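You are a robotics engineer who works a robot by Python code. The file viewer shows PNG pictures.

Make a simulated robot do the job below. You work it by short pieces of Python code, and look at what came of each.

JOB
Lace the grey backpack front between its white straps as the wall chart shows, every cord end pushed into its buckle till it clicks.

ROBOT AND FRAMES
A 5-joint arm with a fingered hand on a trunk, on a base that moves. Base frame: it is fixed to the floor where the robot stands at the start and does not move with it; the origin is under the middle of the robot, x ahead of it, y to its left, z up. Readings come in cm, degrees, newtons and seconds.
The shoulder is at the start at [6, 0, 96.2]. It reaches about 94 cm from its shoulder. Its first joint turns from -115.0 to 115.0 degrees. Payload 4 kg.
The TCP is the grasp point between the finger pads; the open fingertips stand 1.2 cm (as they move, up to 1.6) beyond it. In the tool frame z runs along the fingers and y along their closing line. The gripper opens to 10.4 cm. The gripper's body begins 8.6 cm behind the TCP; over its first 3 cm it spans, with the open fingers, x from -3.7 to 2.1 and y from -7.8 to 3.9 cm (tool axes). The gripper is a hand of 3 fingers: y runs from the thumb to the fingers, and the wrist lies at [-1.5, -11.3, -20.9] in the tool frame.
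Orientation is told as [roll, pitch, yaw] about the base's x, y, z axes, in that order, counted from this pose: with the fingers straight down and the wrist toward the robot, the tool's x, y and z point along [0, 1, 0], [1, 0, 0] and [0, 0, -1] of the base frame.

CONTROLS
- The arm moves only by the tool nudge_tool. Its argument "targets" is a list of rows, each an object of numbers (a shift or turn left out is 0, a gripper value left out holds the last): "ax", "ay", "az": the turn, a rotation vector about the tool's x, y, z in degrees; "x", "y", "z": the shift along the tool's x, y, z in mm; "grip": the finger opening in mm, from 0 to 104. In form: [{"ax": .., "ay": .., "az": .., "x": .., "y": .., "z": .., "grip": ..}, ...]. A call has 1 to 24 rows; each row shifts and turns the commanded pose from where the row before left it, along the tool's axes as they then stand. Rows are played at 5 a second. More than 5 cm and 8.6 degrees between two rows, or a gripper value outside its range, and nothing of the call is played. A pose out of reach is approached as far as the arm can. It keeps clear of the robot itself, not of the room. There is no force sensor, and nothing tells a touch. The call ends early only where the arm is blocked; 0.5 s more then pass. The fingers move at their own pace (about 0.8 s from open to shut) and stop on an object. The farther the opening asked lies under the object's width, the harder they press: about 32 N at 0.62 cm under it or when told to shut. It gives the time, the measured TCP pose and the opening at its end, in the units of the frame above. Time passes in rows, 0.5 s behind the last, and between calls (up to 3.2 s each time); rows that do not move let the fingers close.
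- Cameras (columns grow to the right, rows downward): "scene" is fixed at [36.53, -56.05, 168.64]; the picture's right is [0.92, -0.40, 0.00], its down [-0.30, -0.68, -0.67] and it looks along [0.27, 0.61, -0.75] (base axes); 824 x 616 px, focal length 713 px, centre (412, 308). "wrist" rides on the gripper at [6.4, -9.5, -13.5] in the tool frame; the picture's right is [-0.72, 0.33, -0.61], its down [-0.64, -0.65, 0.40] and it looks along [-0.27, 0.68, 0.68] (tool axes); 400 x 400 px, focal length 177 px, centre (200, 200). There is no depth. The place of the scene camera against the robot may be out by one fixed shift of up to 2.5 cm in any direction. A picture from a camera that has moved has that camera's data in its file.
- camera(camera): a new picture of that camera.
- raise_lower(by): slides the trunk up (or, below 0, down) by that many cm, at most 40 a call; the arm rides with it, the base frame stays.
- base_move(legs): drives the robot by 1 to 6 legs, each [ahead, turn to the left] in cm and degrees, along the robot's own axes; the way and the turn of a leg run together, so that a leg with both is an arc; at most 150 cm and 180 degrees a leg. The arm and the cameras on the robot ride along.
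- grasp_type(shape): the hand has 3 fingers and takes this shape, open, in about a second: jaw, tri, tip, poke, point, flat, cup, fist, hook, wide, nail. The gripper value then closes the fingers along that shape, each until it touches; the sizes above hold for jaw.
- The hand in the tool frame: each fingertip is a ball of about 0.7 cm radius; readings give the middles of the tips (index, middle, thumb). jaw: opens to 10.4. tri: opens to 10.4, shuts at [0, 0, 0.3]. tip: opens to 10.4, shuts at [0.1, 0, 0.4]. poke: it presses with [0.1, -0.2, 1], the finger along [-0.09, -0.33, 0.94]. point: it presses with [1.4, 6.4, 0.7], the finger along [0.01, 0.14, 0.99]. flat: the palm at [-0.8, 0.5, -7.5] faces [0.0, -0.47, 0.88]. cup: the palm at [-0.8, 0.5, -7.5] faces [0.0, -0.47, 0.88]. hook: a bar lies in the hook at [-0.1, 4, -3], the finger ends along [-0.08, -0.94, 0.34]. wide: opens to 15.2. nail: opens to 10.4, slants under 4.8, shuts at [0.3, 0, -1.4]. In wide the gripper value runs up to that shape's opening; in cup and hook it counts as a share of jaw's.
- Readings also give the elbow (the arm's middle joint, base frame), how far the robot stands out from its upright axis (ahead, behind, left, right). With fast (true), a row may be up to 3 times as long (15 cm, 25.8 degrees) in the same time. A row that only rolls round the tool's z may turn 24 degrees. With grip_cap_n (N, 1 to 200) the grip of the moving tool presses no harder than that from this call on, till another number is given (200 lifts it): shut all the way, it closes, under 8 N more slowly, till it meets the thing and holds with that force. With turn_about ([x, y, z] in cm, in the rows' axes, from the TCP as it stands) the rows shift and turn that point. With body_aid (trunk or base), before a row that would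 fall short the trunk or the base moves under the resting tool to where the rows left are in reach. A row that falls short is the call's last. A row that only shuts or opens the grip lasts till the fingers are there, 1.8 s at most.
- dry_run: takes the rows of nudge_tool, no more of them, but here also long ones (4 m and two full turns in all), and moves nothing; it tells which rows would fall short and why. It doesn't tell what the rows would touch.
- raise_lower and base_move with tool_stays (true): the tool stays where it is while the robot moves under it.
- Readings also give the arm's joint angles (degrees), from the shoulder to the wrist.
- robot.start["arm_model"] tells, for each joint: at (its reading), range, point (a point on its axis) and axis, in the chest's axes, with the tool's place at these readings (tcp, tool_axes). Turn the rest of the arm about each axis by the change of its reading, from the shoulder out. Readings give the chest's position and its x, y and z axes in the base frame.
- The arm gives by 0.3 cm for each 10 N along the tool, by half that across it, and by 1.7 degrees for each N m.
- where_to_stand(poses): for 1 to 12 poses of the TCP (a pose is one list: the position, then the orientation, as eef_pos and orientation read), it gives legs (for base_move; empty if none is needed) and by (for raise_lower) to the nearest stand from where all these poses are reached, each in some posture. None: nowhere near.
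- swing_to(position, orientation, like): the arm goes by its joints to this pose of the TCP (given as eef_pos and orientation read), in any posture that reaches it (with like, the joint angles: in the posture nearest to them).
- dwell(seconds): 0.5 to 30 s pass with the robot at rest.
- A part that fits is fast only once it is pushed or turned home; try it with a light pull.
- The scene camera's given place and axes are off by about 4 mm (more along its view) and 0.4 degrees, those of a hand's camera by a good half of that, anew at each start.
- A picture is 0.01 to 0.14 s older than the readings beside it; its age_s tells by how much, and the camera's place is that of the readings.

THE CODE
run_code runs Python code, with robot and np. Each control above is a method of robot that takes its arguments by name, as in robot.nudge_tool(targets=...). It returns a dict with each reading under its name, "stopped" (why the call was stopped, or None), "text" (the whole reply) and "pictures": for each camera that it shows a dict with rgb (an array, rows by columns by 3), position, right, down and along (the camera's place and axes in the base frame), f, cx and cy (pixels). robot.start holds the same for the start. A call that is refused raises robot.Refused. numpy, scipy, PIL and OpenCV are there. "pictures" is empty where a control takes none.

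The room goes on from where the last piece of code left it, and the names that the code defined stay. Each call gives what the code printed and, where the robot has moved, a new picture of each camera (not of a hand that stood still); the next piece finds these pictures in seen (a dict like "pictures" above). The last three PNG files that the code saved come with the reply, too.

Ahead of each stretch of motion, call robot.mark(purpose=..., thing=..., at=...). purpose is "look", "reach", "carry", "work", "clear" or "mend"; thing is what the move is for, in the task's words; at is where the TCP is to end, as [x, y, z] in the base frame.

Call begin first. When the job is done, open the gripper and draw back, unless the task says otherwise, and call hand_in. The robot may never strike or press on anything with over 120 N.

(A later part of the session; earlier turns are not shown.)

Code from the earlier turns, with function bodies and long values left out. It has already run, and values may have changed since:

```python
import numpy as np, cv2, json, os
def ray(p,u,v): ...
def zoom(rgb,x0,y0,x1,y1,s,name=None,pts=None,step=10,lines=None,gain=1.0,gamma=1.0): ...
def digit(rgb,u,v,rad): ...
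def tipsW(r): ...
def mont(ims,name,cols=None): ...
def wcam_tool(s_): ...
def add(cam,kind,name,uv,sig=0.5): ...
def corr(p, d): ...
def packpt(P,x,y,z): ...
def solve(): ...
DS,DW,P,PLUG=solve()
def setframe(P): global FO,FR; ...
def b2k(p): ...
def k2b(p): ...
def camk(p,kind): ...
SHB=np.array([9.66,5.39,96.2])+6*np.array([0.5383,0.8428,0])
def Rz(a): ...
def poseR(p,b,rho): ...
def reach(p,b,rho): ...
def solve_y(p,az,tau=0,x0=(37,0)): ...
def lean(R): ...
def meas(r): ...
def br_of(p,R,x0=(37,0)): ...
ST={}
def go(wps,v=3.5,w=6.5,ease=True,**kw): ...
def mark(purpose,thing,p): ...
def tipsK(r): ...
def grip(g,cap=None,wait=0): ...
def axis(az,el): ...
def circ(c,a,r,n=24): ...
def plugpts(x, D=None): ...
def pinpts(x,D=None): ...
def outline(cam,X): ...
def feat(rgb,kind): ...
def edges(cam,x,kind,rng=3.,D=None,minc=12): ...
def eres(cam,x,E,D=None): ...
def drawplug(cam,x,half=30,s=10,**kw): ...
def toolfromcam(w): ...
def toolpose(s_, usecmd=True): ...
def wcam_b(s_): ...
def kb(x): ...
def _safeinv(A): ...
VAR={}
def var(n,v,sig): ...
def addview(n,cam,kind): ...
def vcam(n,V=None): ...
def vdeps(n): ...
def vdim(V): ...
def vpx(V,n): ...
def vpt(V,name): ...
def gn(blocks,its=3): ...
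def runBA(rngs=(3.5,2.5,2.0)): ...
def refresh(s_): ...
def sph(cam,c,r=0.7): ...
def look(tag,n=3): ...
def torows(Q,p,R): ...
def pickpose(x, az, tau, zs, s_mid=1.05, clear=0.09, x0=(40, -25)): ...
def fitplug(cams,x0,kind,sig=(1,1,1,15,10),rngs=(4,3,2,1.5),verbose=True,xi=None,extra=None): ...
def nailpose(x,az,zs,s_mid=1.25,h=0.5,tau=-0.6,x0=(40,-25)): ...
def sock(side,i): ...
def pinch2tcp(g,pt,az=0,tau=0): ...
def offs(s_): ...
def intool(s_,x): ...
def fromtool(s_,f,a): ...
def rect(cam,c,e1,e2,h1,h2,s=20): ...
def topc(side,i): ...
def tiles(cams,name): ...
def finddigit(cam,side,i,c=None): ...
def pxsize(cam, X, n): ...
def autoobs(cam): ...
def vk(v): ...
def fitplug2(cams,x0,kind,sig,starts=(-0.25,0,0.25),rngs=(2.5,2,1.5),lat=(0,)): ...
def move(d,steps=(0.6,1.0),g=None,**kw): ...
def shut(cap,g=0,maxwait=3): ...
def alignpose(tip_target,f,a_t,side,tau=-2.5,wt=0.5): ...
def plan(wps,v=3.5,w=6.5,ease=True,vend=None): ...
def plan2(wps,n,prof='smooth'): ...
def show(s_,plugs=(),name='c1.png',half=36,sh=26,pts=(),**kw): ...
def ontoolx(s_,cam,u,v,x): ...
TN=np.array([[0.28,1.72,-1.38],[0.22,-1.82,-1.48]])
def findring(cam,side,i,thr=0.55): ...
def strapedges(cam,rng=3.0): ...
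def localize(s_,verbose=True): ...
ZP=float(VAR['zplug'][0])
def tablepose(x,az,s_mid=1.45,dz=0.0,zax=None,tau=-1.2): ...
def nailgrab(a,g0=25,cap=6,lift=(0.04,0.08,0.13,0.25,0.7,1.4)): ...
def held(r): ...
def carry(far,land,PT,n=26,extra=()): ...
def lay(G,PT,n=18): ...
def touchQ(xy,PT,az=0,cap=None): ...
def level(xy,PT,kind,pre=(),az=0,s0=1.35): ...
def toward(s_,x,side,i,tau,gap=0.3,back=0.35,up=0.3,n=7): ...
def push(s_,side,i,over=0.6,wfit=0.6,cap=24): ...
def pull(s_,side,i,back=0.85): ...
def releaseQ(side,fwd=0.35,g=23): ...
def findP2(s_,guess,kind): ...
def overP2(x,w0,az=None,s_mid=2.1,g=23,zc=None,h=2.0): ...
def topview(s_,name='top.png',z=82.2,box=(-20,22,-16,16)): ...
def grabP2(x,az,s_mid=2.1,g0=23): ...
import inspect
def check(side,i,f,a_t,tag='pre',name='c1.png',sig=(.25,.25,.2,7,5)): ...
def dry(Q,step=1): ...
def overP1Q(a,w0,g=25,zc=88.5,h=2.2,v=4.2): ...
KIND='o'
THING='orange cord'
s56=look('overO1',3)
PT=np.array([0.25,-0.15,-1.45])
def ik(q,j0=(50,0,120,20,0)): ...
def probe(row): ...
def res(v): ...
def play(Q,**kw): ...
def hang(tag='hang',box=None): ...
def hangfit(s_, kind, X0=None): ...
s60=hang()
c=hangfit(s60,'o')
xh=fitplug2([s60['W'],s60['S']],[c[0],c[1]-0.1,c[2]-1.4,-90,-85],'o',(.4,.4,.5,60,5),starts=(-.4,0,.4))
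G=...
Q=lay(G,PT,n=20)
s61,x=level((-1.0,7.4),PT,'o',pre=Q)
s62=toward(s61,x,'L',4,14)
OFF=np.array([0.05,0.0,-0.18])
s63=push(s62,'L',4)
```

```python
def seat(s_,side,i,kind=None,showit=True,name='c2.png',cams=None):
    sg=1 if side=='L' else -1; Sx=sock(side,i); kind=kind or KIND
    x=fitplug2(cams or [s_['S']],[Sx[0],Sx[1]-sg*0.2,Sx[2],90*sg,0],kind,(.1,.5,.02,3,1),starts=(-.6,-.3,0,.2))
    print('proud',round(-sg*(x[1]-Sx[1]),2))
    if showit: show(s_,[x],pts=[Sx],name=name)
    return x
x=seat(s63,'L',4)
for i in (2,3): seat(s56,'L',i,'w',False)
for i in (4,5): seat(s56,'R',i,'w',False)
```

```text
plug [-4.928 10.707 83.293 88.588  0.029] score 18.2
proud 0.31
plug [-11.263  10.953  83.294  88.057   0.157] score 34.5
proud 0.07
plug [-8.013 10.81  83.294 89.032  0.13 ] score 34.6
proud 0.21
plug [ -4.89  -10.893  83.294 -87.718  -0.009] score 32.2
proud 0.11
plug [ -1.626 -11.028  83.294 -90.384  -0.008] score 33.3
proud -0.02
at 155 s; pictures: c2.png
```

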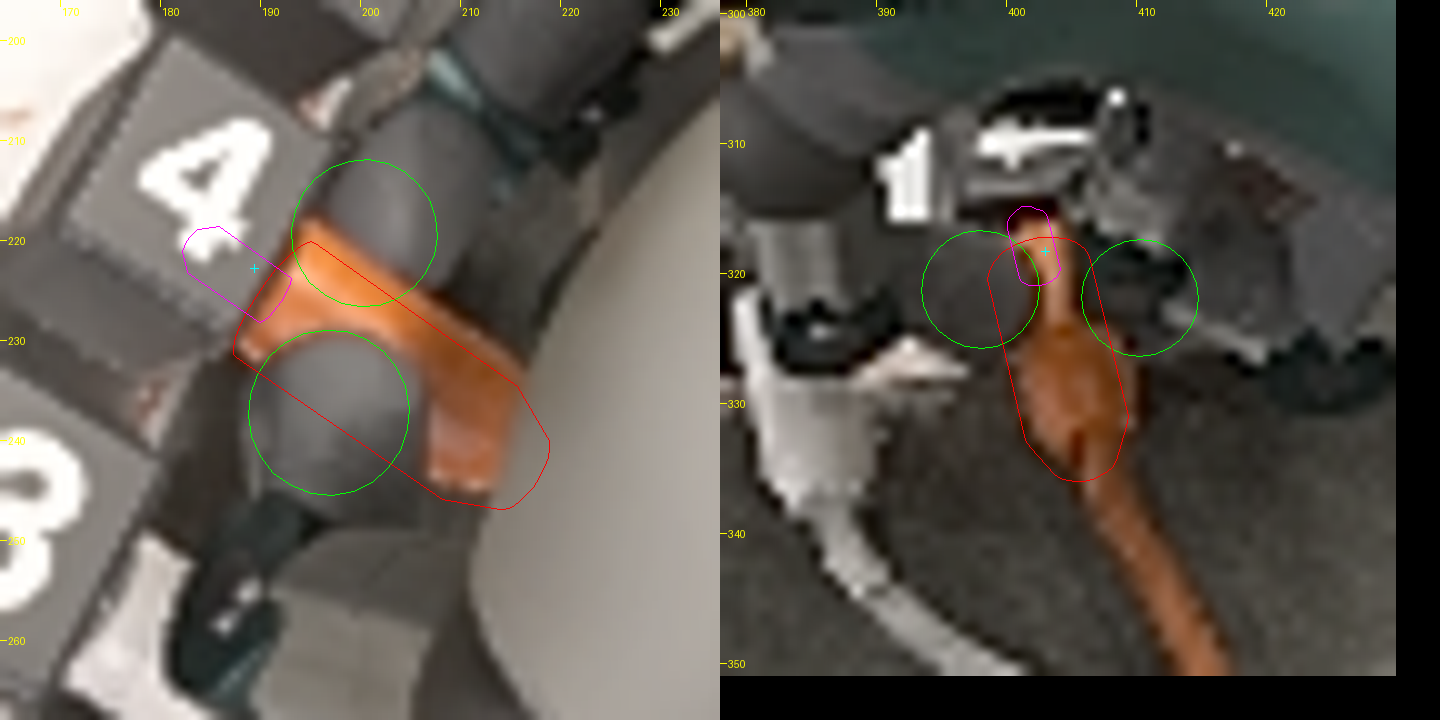

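```python
s64=pull(s63,'L',4,back=0.55)
```

```text
t 155.6 cmd [-5.014  9.519 82.155] err [ 0.115  0.181 -0.035] rot err [ 0.15  -0.118 -0.149] gap 0.58 [[0.27, 0.89, -1.3], [-0.85, -0.18, -5.92], [0.37, -1.17, -1.63]]
loc 12 43 shift [-0.046  0.084 -0.047] true-cmd [ 0.023  0.296 -0.052] res 0.07 edge -0.08
plug [-4.758 10.725 83.4   85.296  4.258] score 52.0
PULL proud 0.29 force 17.7
at 156 s; pictures: scene, wrist, c1.png
```

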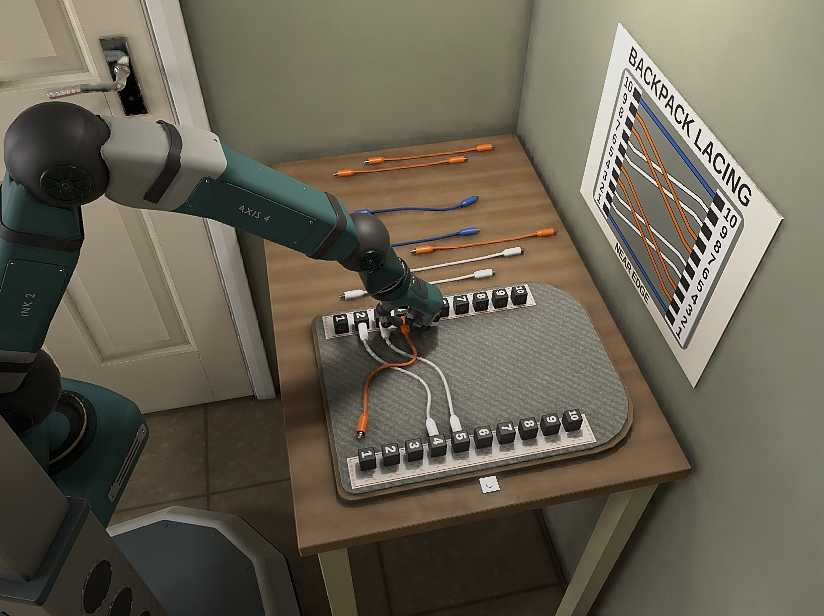

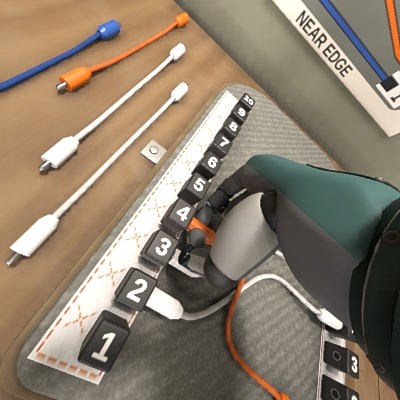

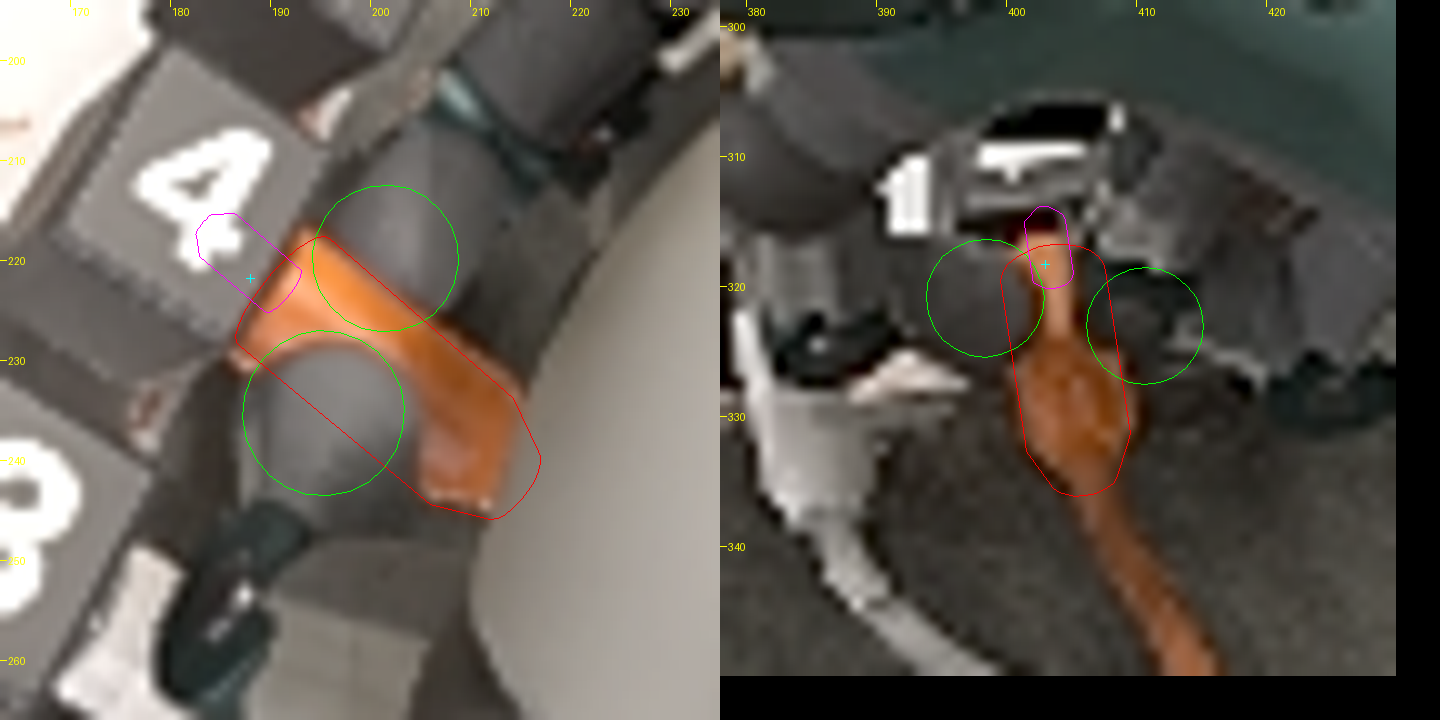

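```python
def onz(cam,uv,z):
    o,d=ray(cam,*uv) if len(inspect.signature(ray).parameters)==3 else ray(cam,uv); return o+d*(z-o[2])/d[2]
SV=s64['S']
zoom(SV['rgb'],140,370,300,430,8,name='c1.png',gamma=0.7)
zoom(s56['W']['rgb'],0,60,240,320,4,name='c2.png',gamma=0.7)
zoom(SV['rgb'],440,100,560,180,9,name='m.png',gamma=0.7)
```

```text
at 156 s; pictures: c1.png, c2.png, m.png
```

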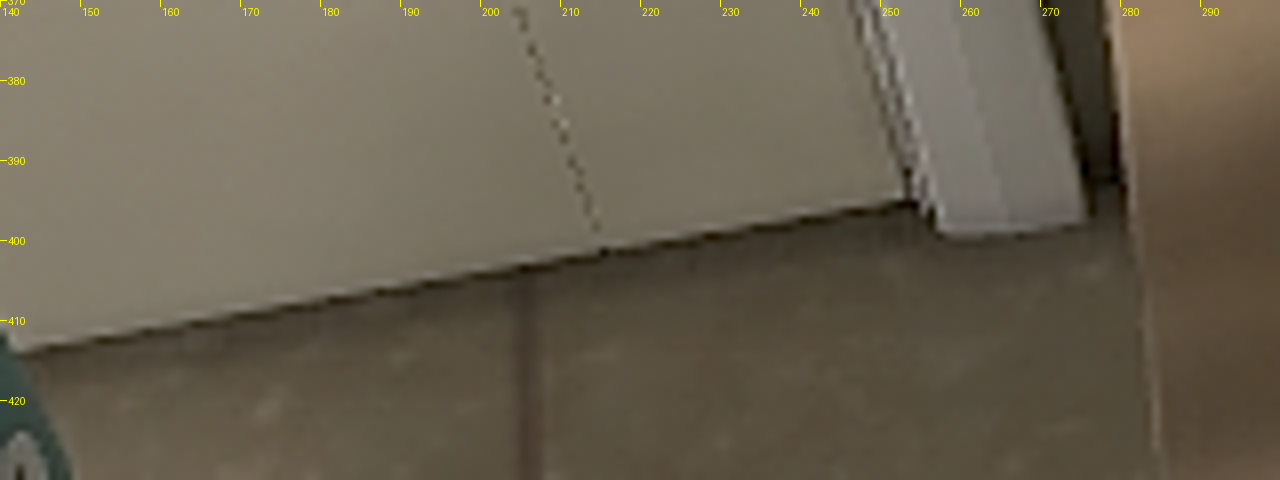

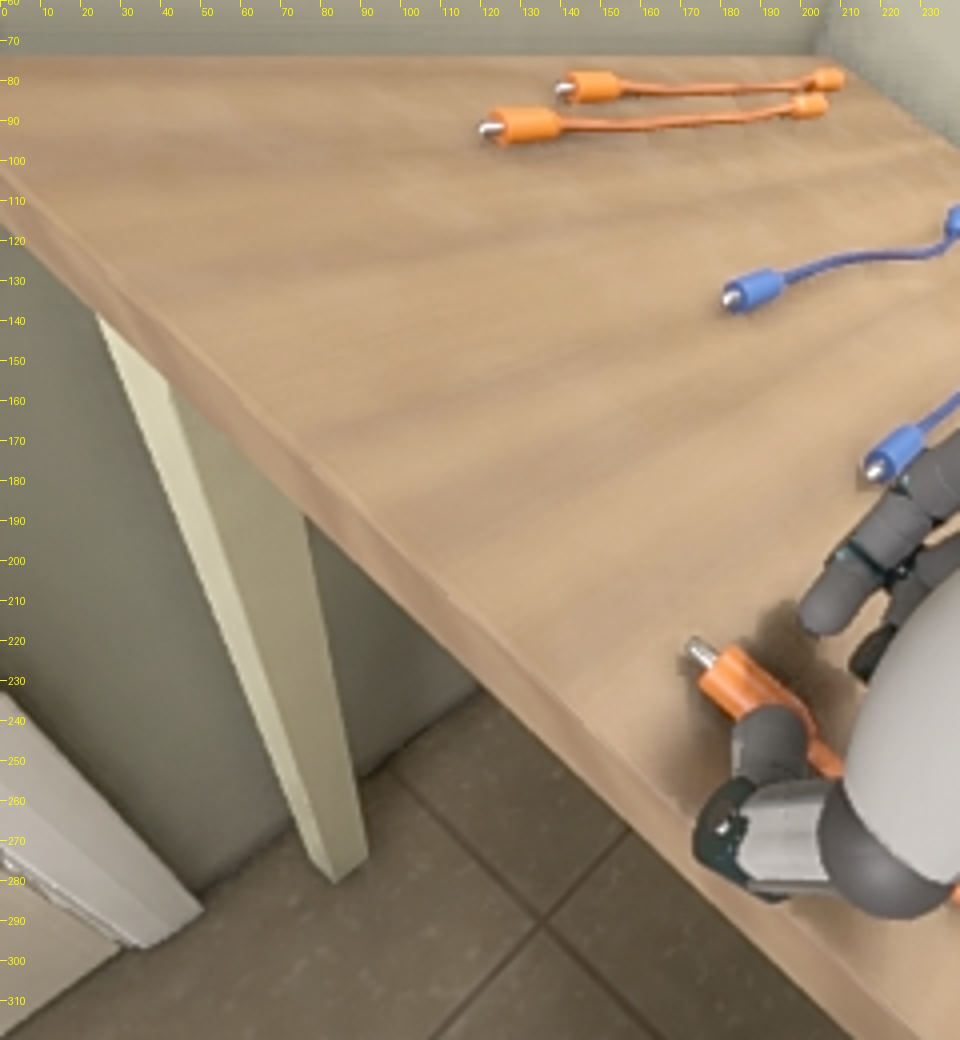

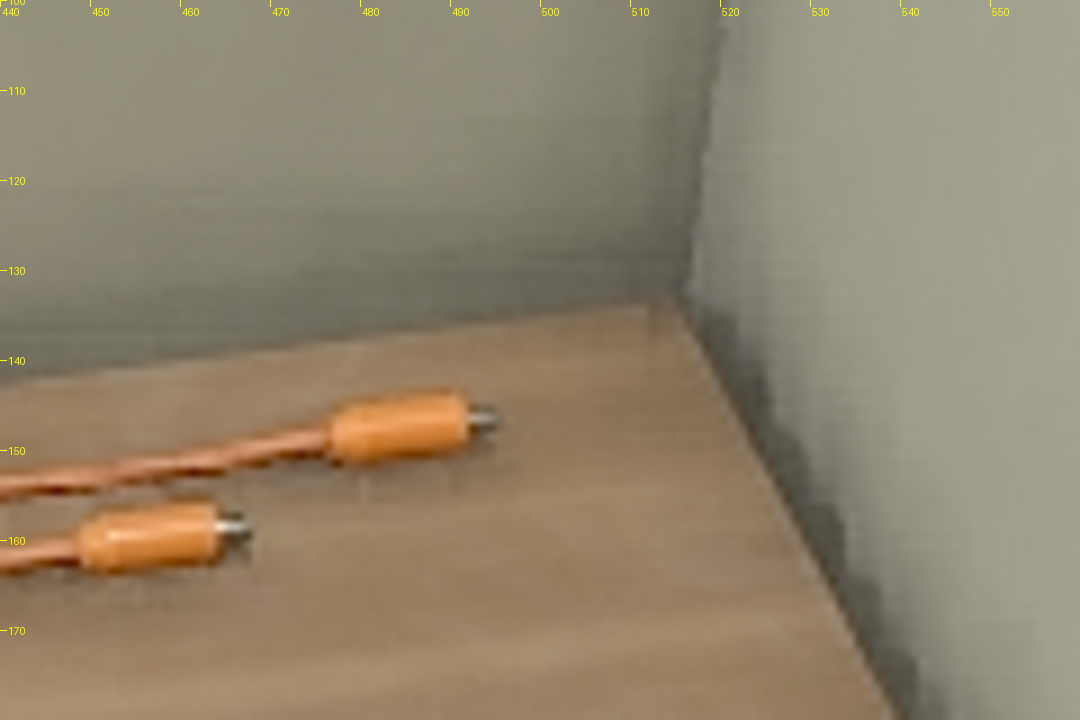

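```python
for uv in [(278,393),(276,397.5),(258,399.5),(250,396),(150,413)]: print('S',uv,onz(SV,uv,0))
W=s56['W']
for uv in [(50,283.5),(70,271),(97,251),(120,233),(83.5,280.5),(92,274),(50.5,288)]: print('W',uv,onz(W,uv,0))
for uv in [(515,133),(440,142.3),(258,166)]: print('S table',uv,onz(SV,uv,80.14))
for uv in [(205,74.5),(100,74),(10,74)]: print('W table',uv,onz(W,uv,80.14))
# the room's corner: a vertical line seen from both cameras
for cam,uvs in ((SV,[(516,131),(520.3,102)]),(W,[(204,72),(206.5,62)])):
    for uv in uvs: o,d=ray(cam,*uv); print(o[:2],d[:2]/np.linalg.norm(d[:2]), 'y at x=29,30,31:',[round(o[1]+(xx-o[0])*d[1]/d[0],1) for xx in (29,30,31)])
```

```text
S (278, 393) [-31.279  61.119   0.   ]
S (276, 397.5) [-31.968  59.699   0.   ]
S (258, 399.5) [-36.984  60.083   0.   ]
S (250, 396) [-39.111  61.752   0.   ]
S (150, 413) [-66.594  61.844   0.   ]
W (50, 283.5) [-31.552  61.467   0.   ]
W (70, 271) [-24.108  60.686   0.   ]
W (97, 251) [-11.336  60.735   0.   ]
W (120, 233) [ 2.415 61.23   0.   ]
W (83.5, 280.5) [-22.993  53.428   0.   ]
W (92, 274) [-19.18   53.279   0.   ]
W (50.5, 288) [-32.346  59.772   0.   ]
S table (515, 133) [29.026 58.785 80.14 ]
S table (440, 142.3) [12.892 58.881 80.14 ]
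S table (258, 166) [-24.366  58.738  80.14 ]
W table (205, 74.5) [26.281 58.309 80.14 ]
W table (100, 74) [-8.864 58.673 80.14 ]
W table (10, 74) [-21.248  58.702  80.14 ]
[-18.88  -60.049] [0.375 0.927] y at x=29,30,31: [np.float64(58.3), np.float64(60.8), np.float64(63.3)]
[-18.88  -60.049] [0.376 0.927] y at x=29,30,31: [np.float64(58.1), np.float64(60.5), np.float64(63.0)]
[-31.641  27.151] [0.877 0.481] y at x=29,30,31: [np.float64(60.4), np.float64(61.0), np.float64(61.5)]
[-31.641  27.151] [0.875 0.485] y at x=29,30,31: [np.float64(60.8), np.float64(61.3), np.float64(61.9)]
at 156 s; pictures: none, as the robot has not moved
```

```python
def nearplug(n):
    v=vpx(VAR,n); return np.r_[b2k(v[:3]),v[3]-P['yaw'],0]
def radial(p): d=np.array(p[:2])-b2k(SHB)[:2]; return np.degrees(np.arctan2(d[1],d[0]))
x3=nearplug('O3n'); print(x3,radial(x3))
x3=fitplug2([s64['S']],x3,'o',(.3,.3,.02,4,.5))
az3=radial(x3)+31; a3=tablepose(x3,az3)
w0=releaseQ('L',fwd=0.25,g=25)
mark('reach',THING+' end',a3)
r=play(overP1Q(a3,w0,zc=88.0))
s65=look('overO3',3)
x3=fitplug2([s65['W'],s65['S']],x3,'o',(.4,.4,0.03,6,0.5)); show(s65,[x3],half=45); topview(s65)
seat(s65,'L',4,'o',False)
```

```text
[ -9.097  52.193  80.764 178.409   0.   ] 48.49932443198205
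plug [ -9.042  52.186  80.764 177.709   0.006] score 27.0
pose [-6.748 52.037 79.543] b,rho 46.3 -40.9 lean -28.2 reach 57.6 misalign 8.2
t 157.3 cmd [-5.014  9.769 82.155] err [ 0.174 -0.006 -0.025] rot err [0.224 0.048 0.124] gap 2.78 [[0.27, 2.02, -1.43], [-0.9, -0.38, -4.84], [0.18, -2.19, -1.5]]
t 161.3 cmd [-6.748 52.037 81.743] err [ 0.198  0.075 -0.193] rot err [-0.041  0.048 -0.076] gap 2.67 [[0.27, 2.02, -1.43], [-0.85, -0.4, -4.74], [0.24, -2.06, -1.48]]
plug [ -9.014  52.241  80.761 177.432   0.046] score 54.9
plug [-4.771 10.63  83.294 88.735 -0.122] score 20.4
proud 0.38
at 161 s; pictures: scene, wrist, c1.png, top.png
```

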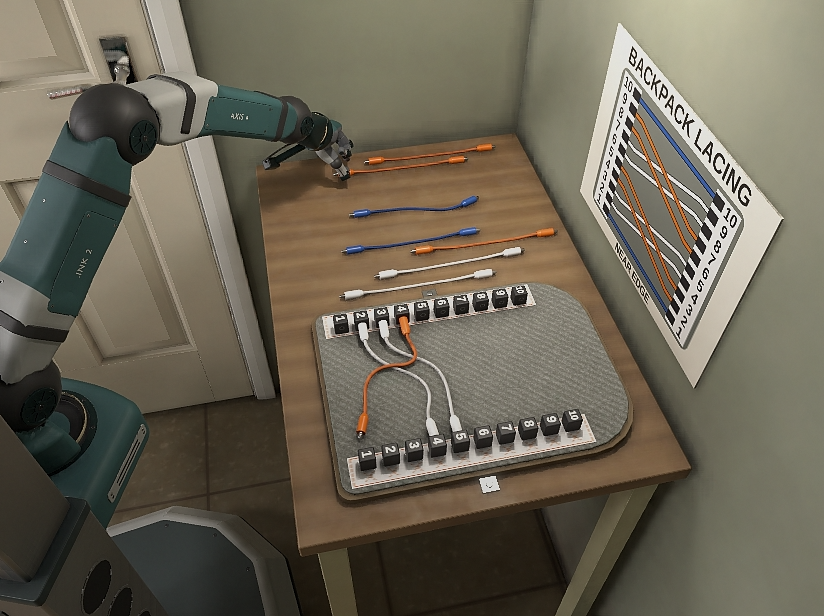

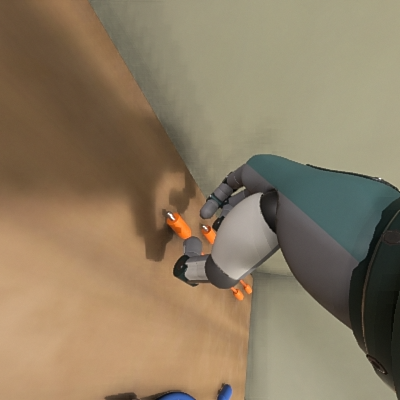

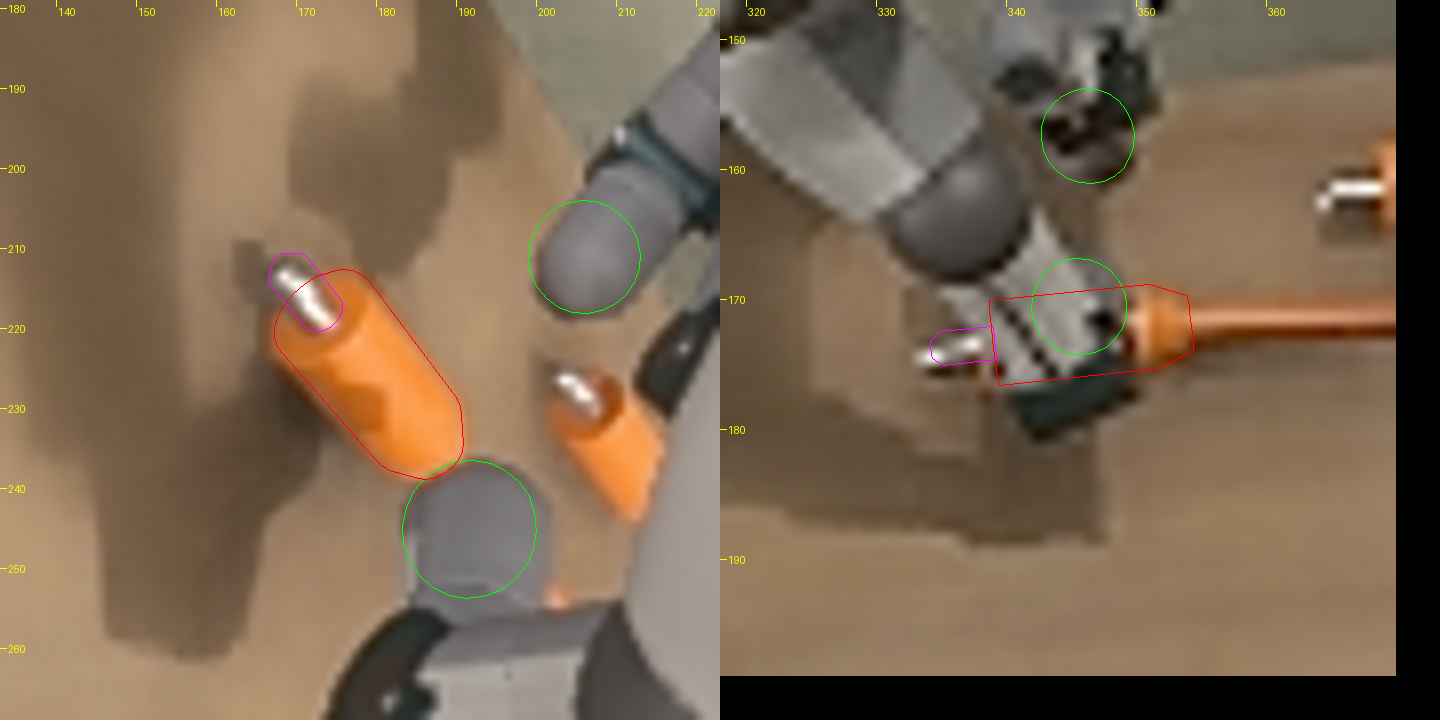

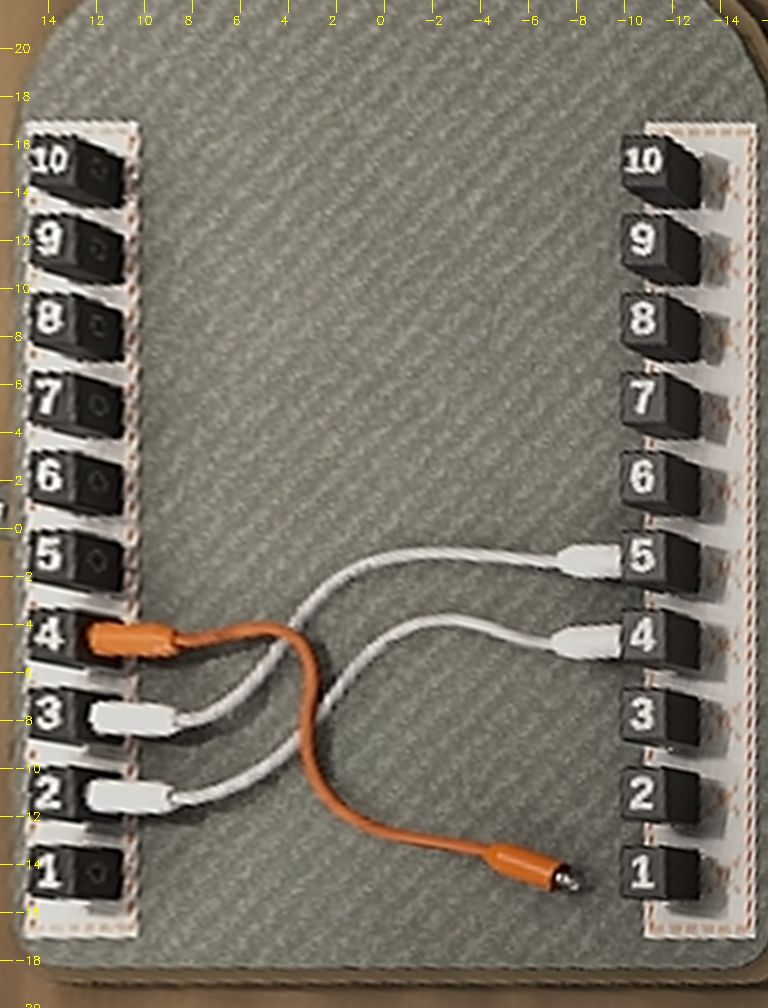

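```python
def tablepose(x,az,s_mid=1.45,dz=0.0,zax=None,tau=-1.2,off=None):
    off=OFF if off is None else np.array(off)
    g=np.array(x[:3])-axis(x[3],x[4])*s_mid; g[2]=(ZP if zax is None else zax)-0.13+dz; p=g.copy()
    for i in range(3):
        b,rho=solve_y(p,az,tau,(40,-10)); R=poseR(p,b,rho); p=g-R@TN.mean(0)-off
    print('pose',p,'b,rho',round(b,1),round(rho,1),'lean',round(lean(R),1),'reach',round(reach(p,b,rho),1),'misalign',round((x[3]-90-az+90)%180-90,1))
    return np.r_[p,b,rho]
def offs(s_): 
    pb,Rb=toolpose(s_,usecmd=False); return b2k(pb)-s_['cmd'][0]
off=offs(s65); print(off, s65['p']-s65['cmd'][0])
a3=tablepose(x3,az3,s_mid=1.6,off=off)
r=nailgrab(a3); ok=held(r)
s66=look('gotO3',3); T=s66['T']; g=(T[0]+T[2])/2
x=fitplug2([s66['W']],[*(g+1.6*axis(az3+90,0)),az3+90,0],'o',(.3,.3,.1,8,10),lat=(-.2,0,.2)); print(intool(s66,x)); show(s66,[x])
```

```text
[ 0.133  0.113 -0.139] [ 0.133  0.113 -0.139]
pose [-6.651 51.965 79.635] b,rho 46.4 -41.0 lean -28.3 reach 57.6 misalign 8.0
t 164.9 cmd [-6.651 51.965 81.035] err [ 0.078 -0.051 -0.105] rot err [0.006 0.154 0.012] gap 0.76 [[0.44, 0.8, -1.28], [-0.84, -0.45, -5.39], [0.13, -1.61, -1.57]]
tips apart 2.45
plug [ -9.237  51.831  82.026 170.433  -1.686] score 32.9
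(array([ 1.7  , -0.615, -2.157]), array([ 0.894, -0.018, -0.448]), np.float64(-26.600080193198714), np.float64(-1.174229053207566))
at 165 s; pictures: scene, wrist, c1.png
```

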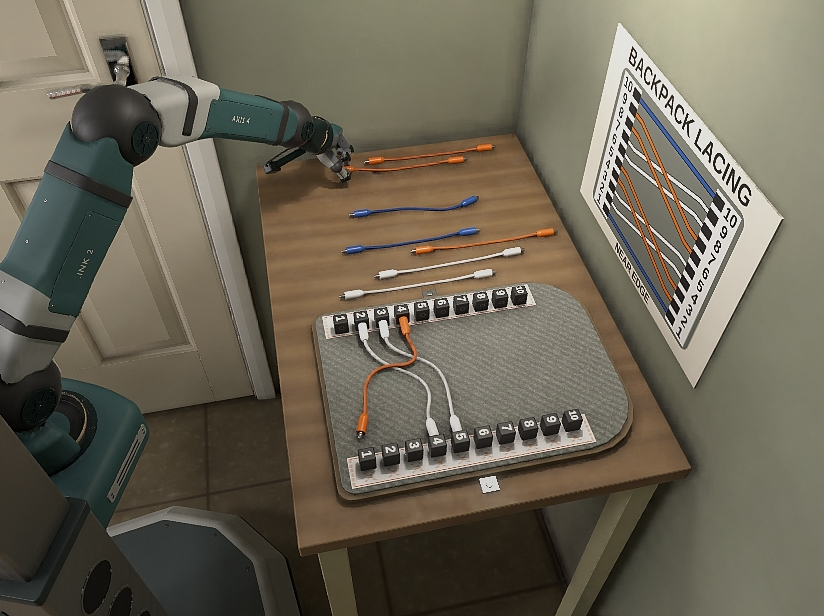

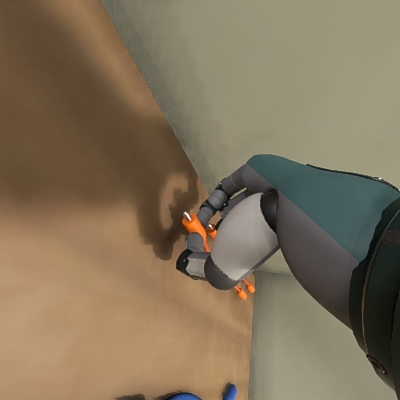

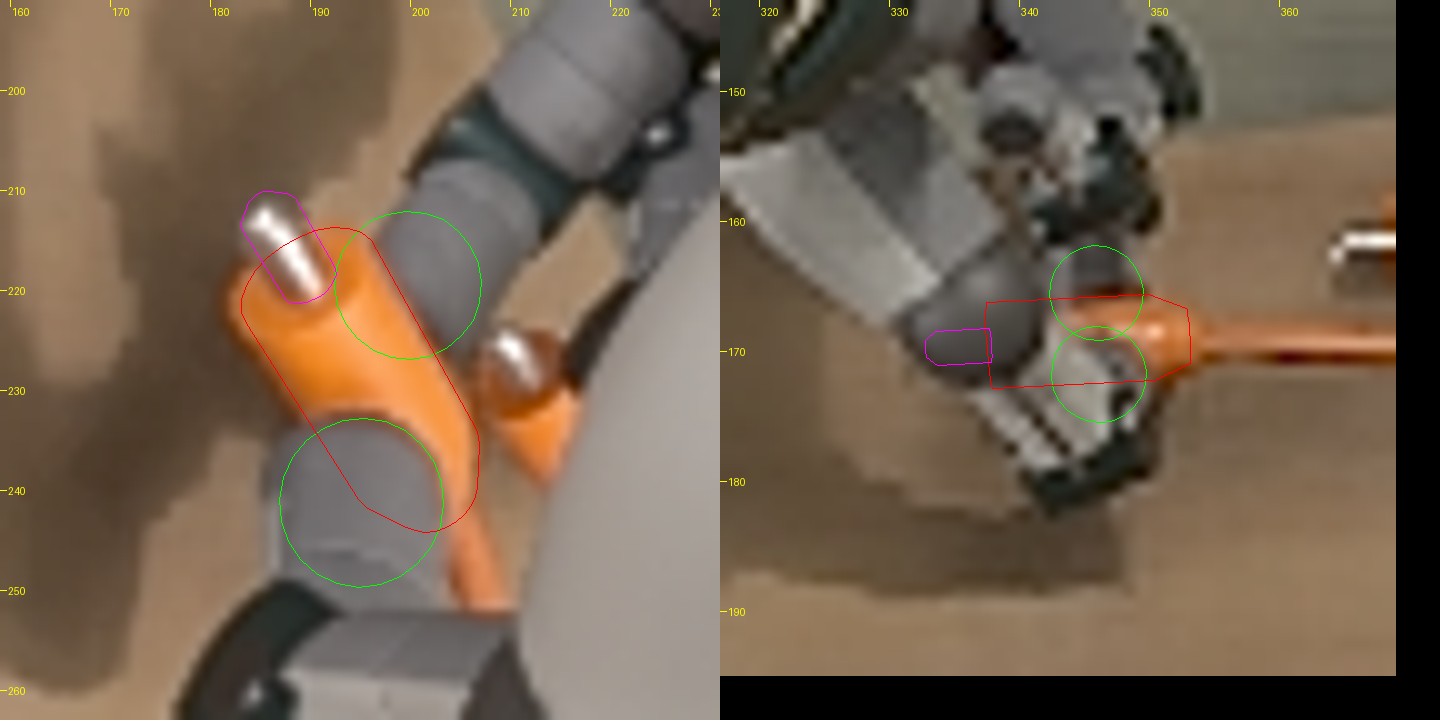

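```python
PT=np.array([0.3,-0.45,-1.42])
a=pinch2tcp([-8.6,-5.6,107.4],PT); print(a)
wps=[[-4.2,51.0,91.5,48,-38,0],[-1.8,49,102.3,52,-34,0],[-2.5,42.5,107.0,49,-28,0],[-5,22,108.8,41,-15,0],[-7.3,5,108.2,38,-10,0],a+[0]]
Q=plan2(wps,28,'cos'); print(len(Q),max(reach(q[:3],q[3],q[4]) for q in Q))
mark('carry',THING,a)
r=play(Q)
```

```text
[np.float64(-8.150000000003349), np.float64(-6.040025830452715), np.float64(106.01696808838791), np.float64(37.37561006895293), np.float64(-9.449422670120196)]
28 61.86546386280798
t 171.6 cmd [ -8.15   -6.04  106.017] err [ 0.144  0.064 -0.177] rot err [ 0.194  0.22  -0.068] gap 0.85 [[0.36, 0.7, -1.36], [-1.03, -0.38, -5.42], [0.2, -1.68, -1.46]]
at 172 s; pictures: scene, wrist
```

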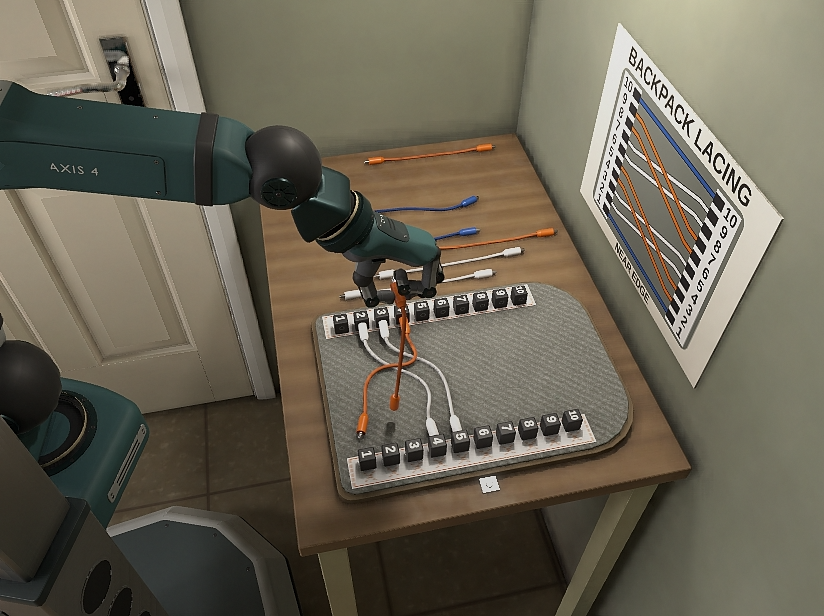

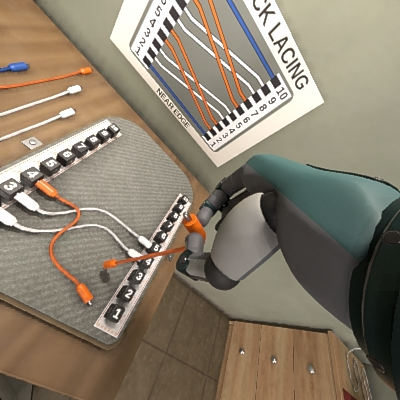

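```python
s67=hang(); c=hangfit(s67,KIND)
```

```text
loc 15 54 shift [-0.034 -0.066  0.075] true-cmd [ 0.058  0.031 -0.087] res 0.07 edge -0.18
pinch [ -8.579  -5.59  107.306] [171.6, 171.6, 171.6]
hanging plug centre [-8.579 -7.39  86.506] rel. pinch [ -0.   -1.8 -20.8] tip z 84.26 touch at pinch z 104.81
at 174 s; pictures: m.png
```

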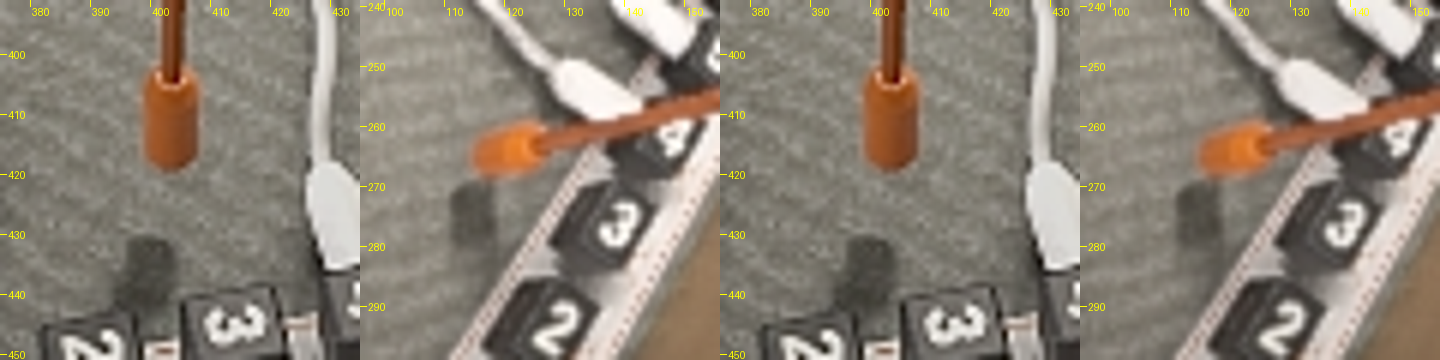

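```python
OFF=np.array([0.06,0.02,-0.15])
def touchQ(xy,PT,az=0,cap=None):
    a=pinch2tcp([xy[0],xy[1],82.36-OFF[2]],PT,az=az,tau=-1.2)
    return [[a[0],a[1],a[2]+dz,a[3],a[4],0] for dz in (1.2,0.7,0.35,0.12,0.0)]
G=[(-8.6,-4.8,106.0),(-8.6,-3.0,105.0),(-8.5,-0.8,103.7),(-7.8,2.0,100),(-5,4.2,95),(-0.5,6.2,89.8),(2,7.2,86.2),(2.3,7.4,84.6)]
Q=lay(G,PT,n=18)
mark('carry',THING+' end, left buckle 5',pinch2tcp([2.3,7.4,82.42],PT))
s68,x=level((2.3,7.4),PT,'o',pre=Q,s0=1.5); topview(s68)
```

```text
t 178.5 cmd [ 2.78   7.212 81.081] err [0.028 0.104 0.179] rot err [ 0.104  0.025 -0.041] gap 0.8 [[0.36, 0.7, -1.36], [-0.91, -0.42, -5.27], [0.31, -1.51, -1.56]]
t 179.5 cmd [ 2.78   7.212 81.181] err [ 0.039 -0.057 -0.041] rot err [ 0.104  0.025 -0.041] gap 0.44 [[0.35, 0.87, -1.26], [-0.88, -0.29, -5.88], [0.33, -1.26, -1.57]]
loc 10 50 shift [-0.033  0.041 -0.063] true-cmd [ 0.007  0.028 -0.075] res 0.06 edge -0.1
tips [ 3.632  7.491 82.405] [ 1.496  7.447 82.672]
plug [ 2.475  8.914 82.385 92.61  -0.106] score 46.7
(array([ 1.769, -0.287, -1.151]), array([ 0.996, -0.046,  0.079]), np.float64(4.513749936617339), np.float64(-2.616251125012759))
at 179 s; pictures: scene, wrist, c1.png, top.png
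```

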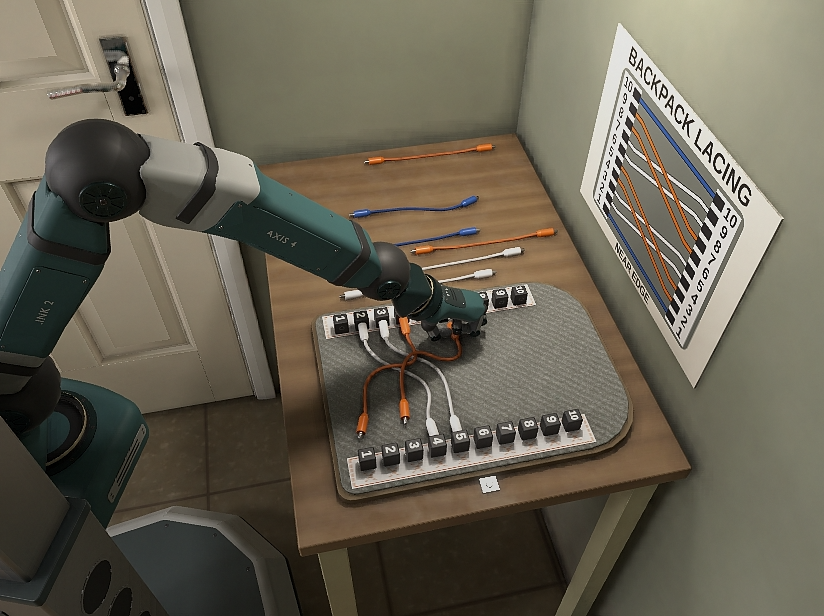

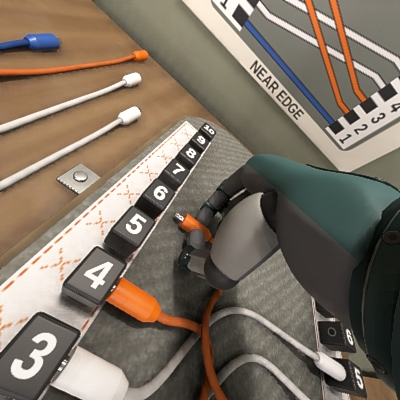

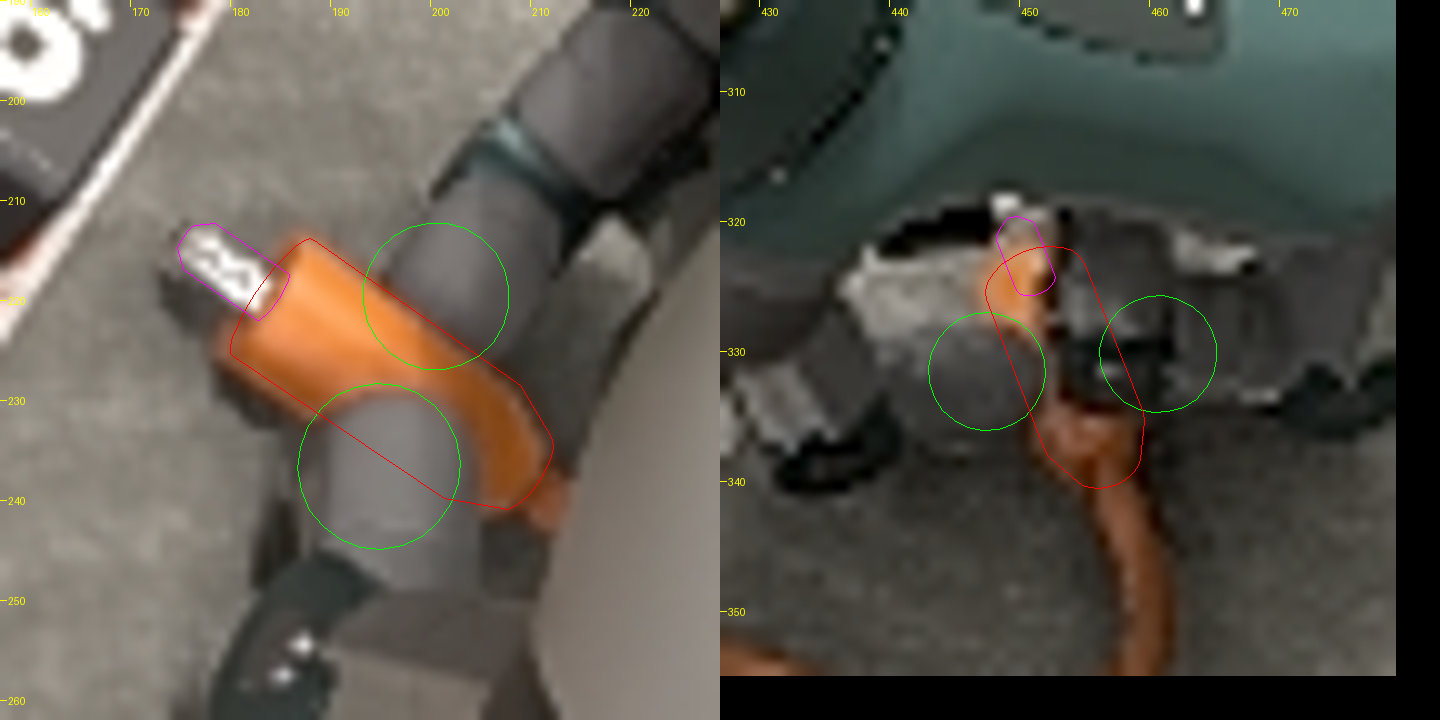

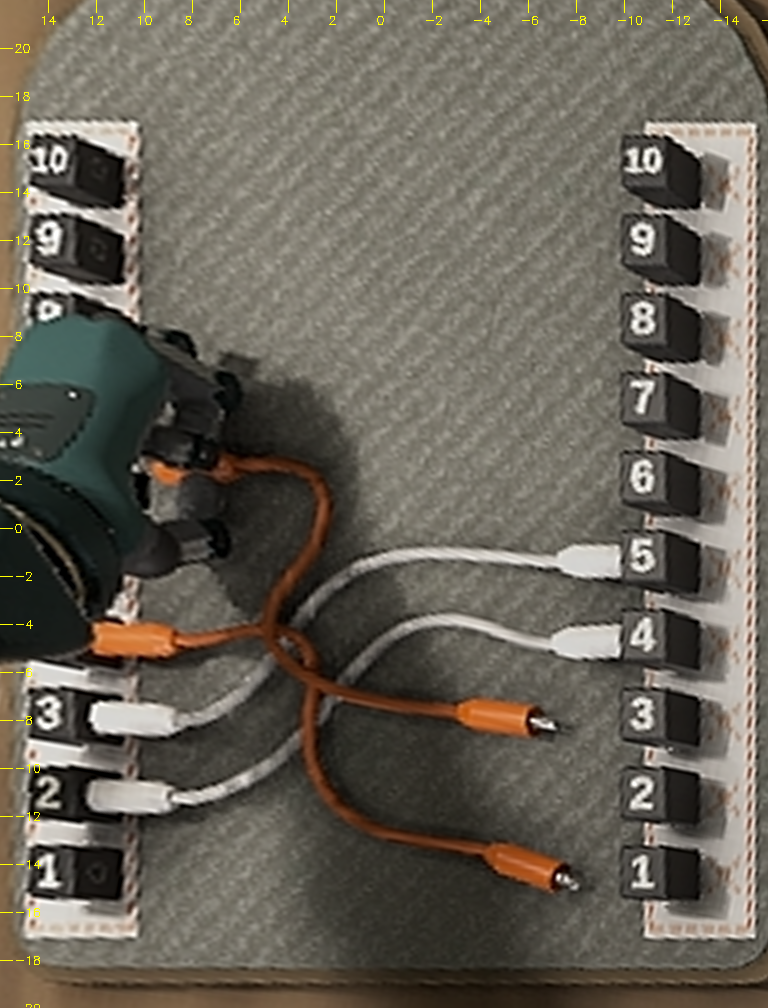

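```python
ims=[zoom(s68['W']['rgb'],30,260,150,400,6,gamma=0.8),zoom(s61['W']['rgb'],30,250,170,390,6,gamma=0.8)]
mont(ims,'m.png')
for s_,i,k in ((s68,3,'w'),(s68,4,'o'),(s61,2,'w'),(s61,3,'w')):
    Sx=sock('L',i); xx=fitplug2([s_['W']],[Sx[0],Sx[1]-0.1,Sx[2],90,0],k,(.05,.5,.03,3,2),starts=(-.3,-.15,0,.15)); print(i,'proud',round(Sx[1]-xx[1],3))
```

```text
plug [-8.009 10.891 83.294 87.97  -0.435] score 89.1
3 proud 0.127
plug [-4.797 11.024 83.293 88.869 -0.053] score 99.2
4 proud -0.011
plug [-11.258  10.866  83.313  88.52   -2.05 ] score 81.4
2 proud 0.158
plug [-8.03  10.91  83.31  88.971 -1.7  ] score 85.6
3 proud 0.109
at 179 s; pictures: m.png
```

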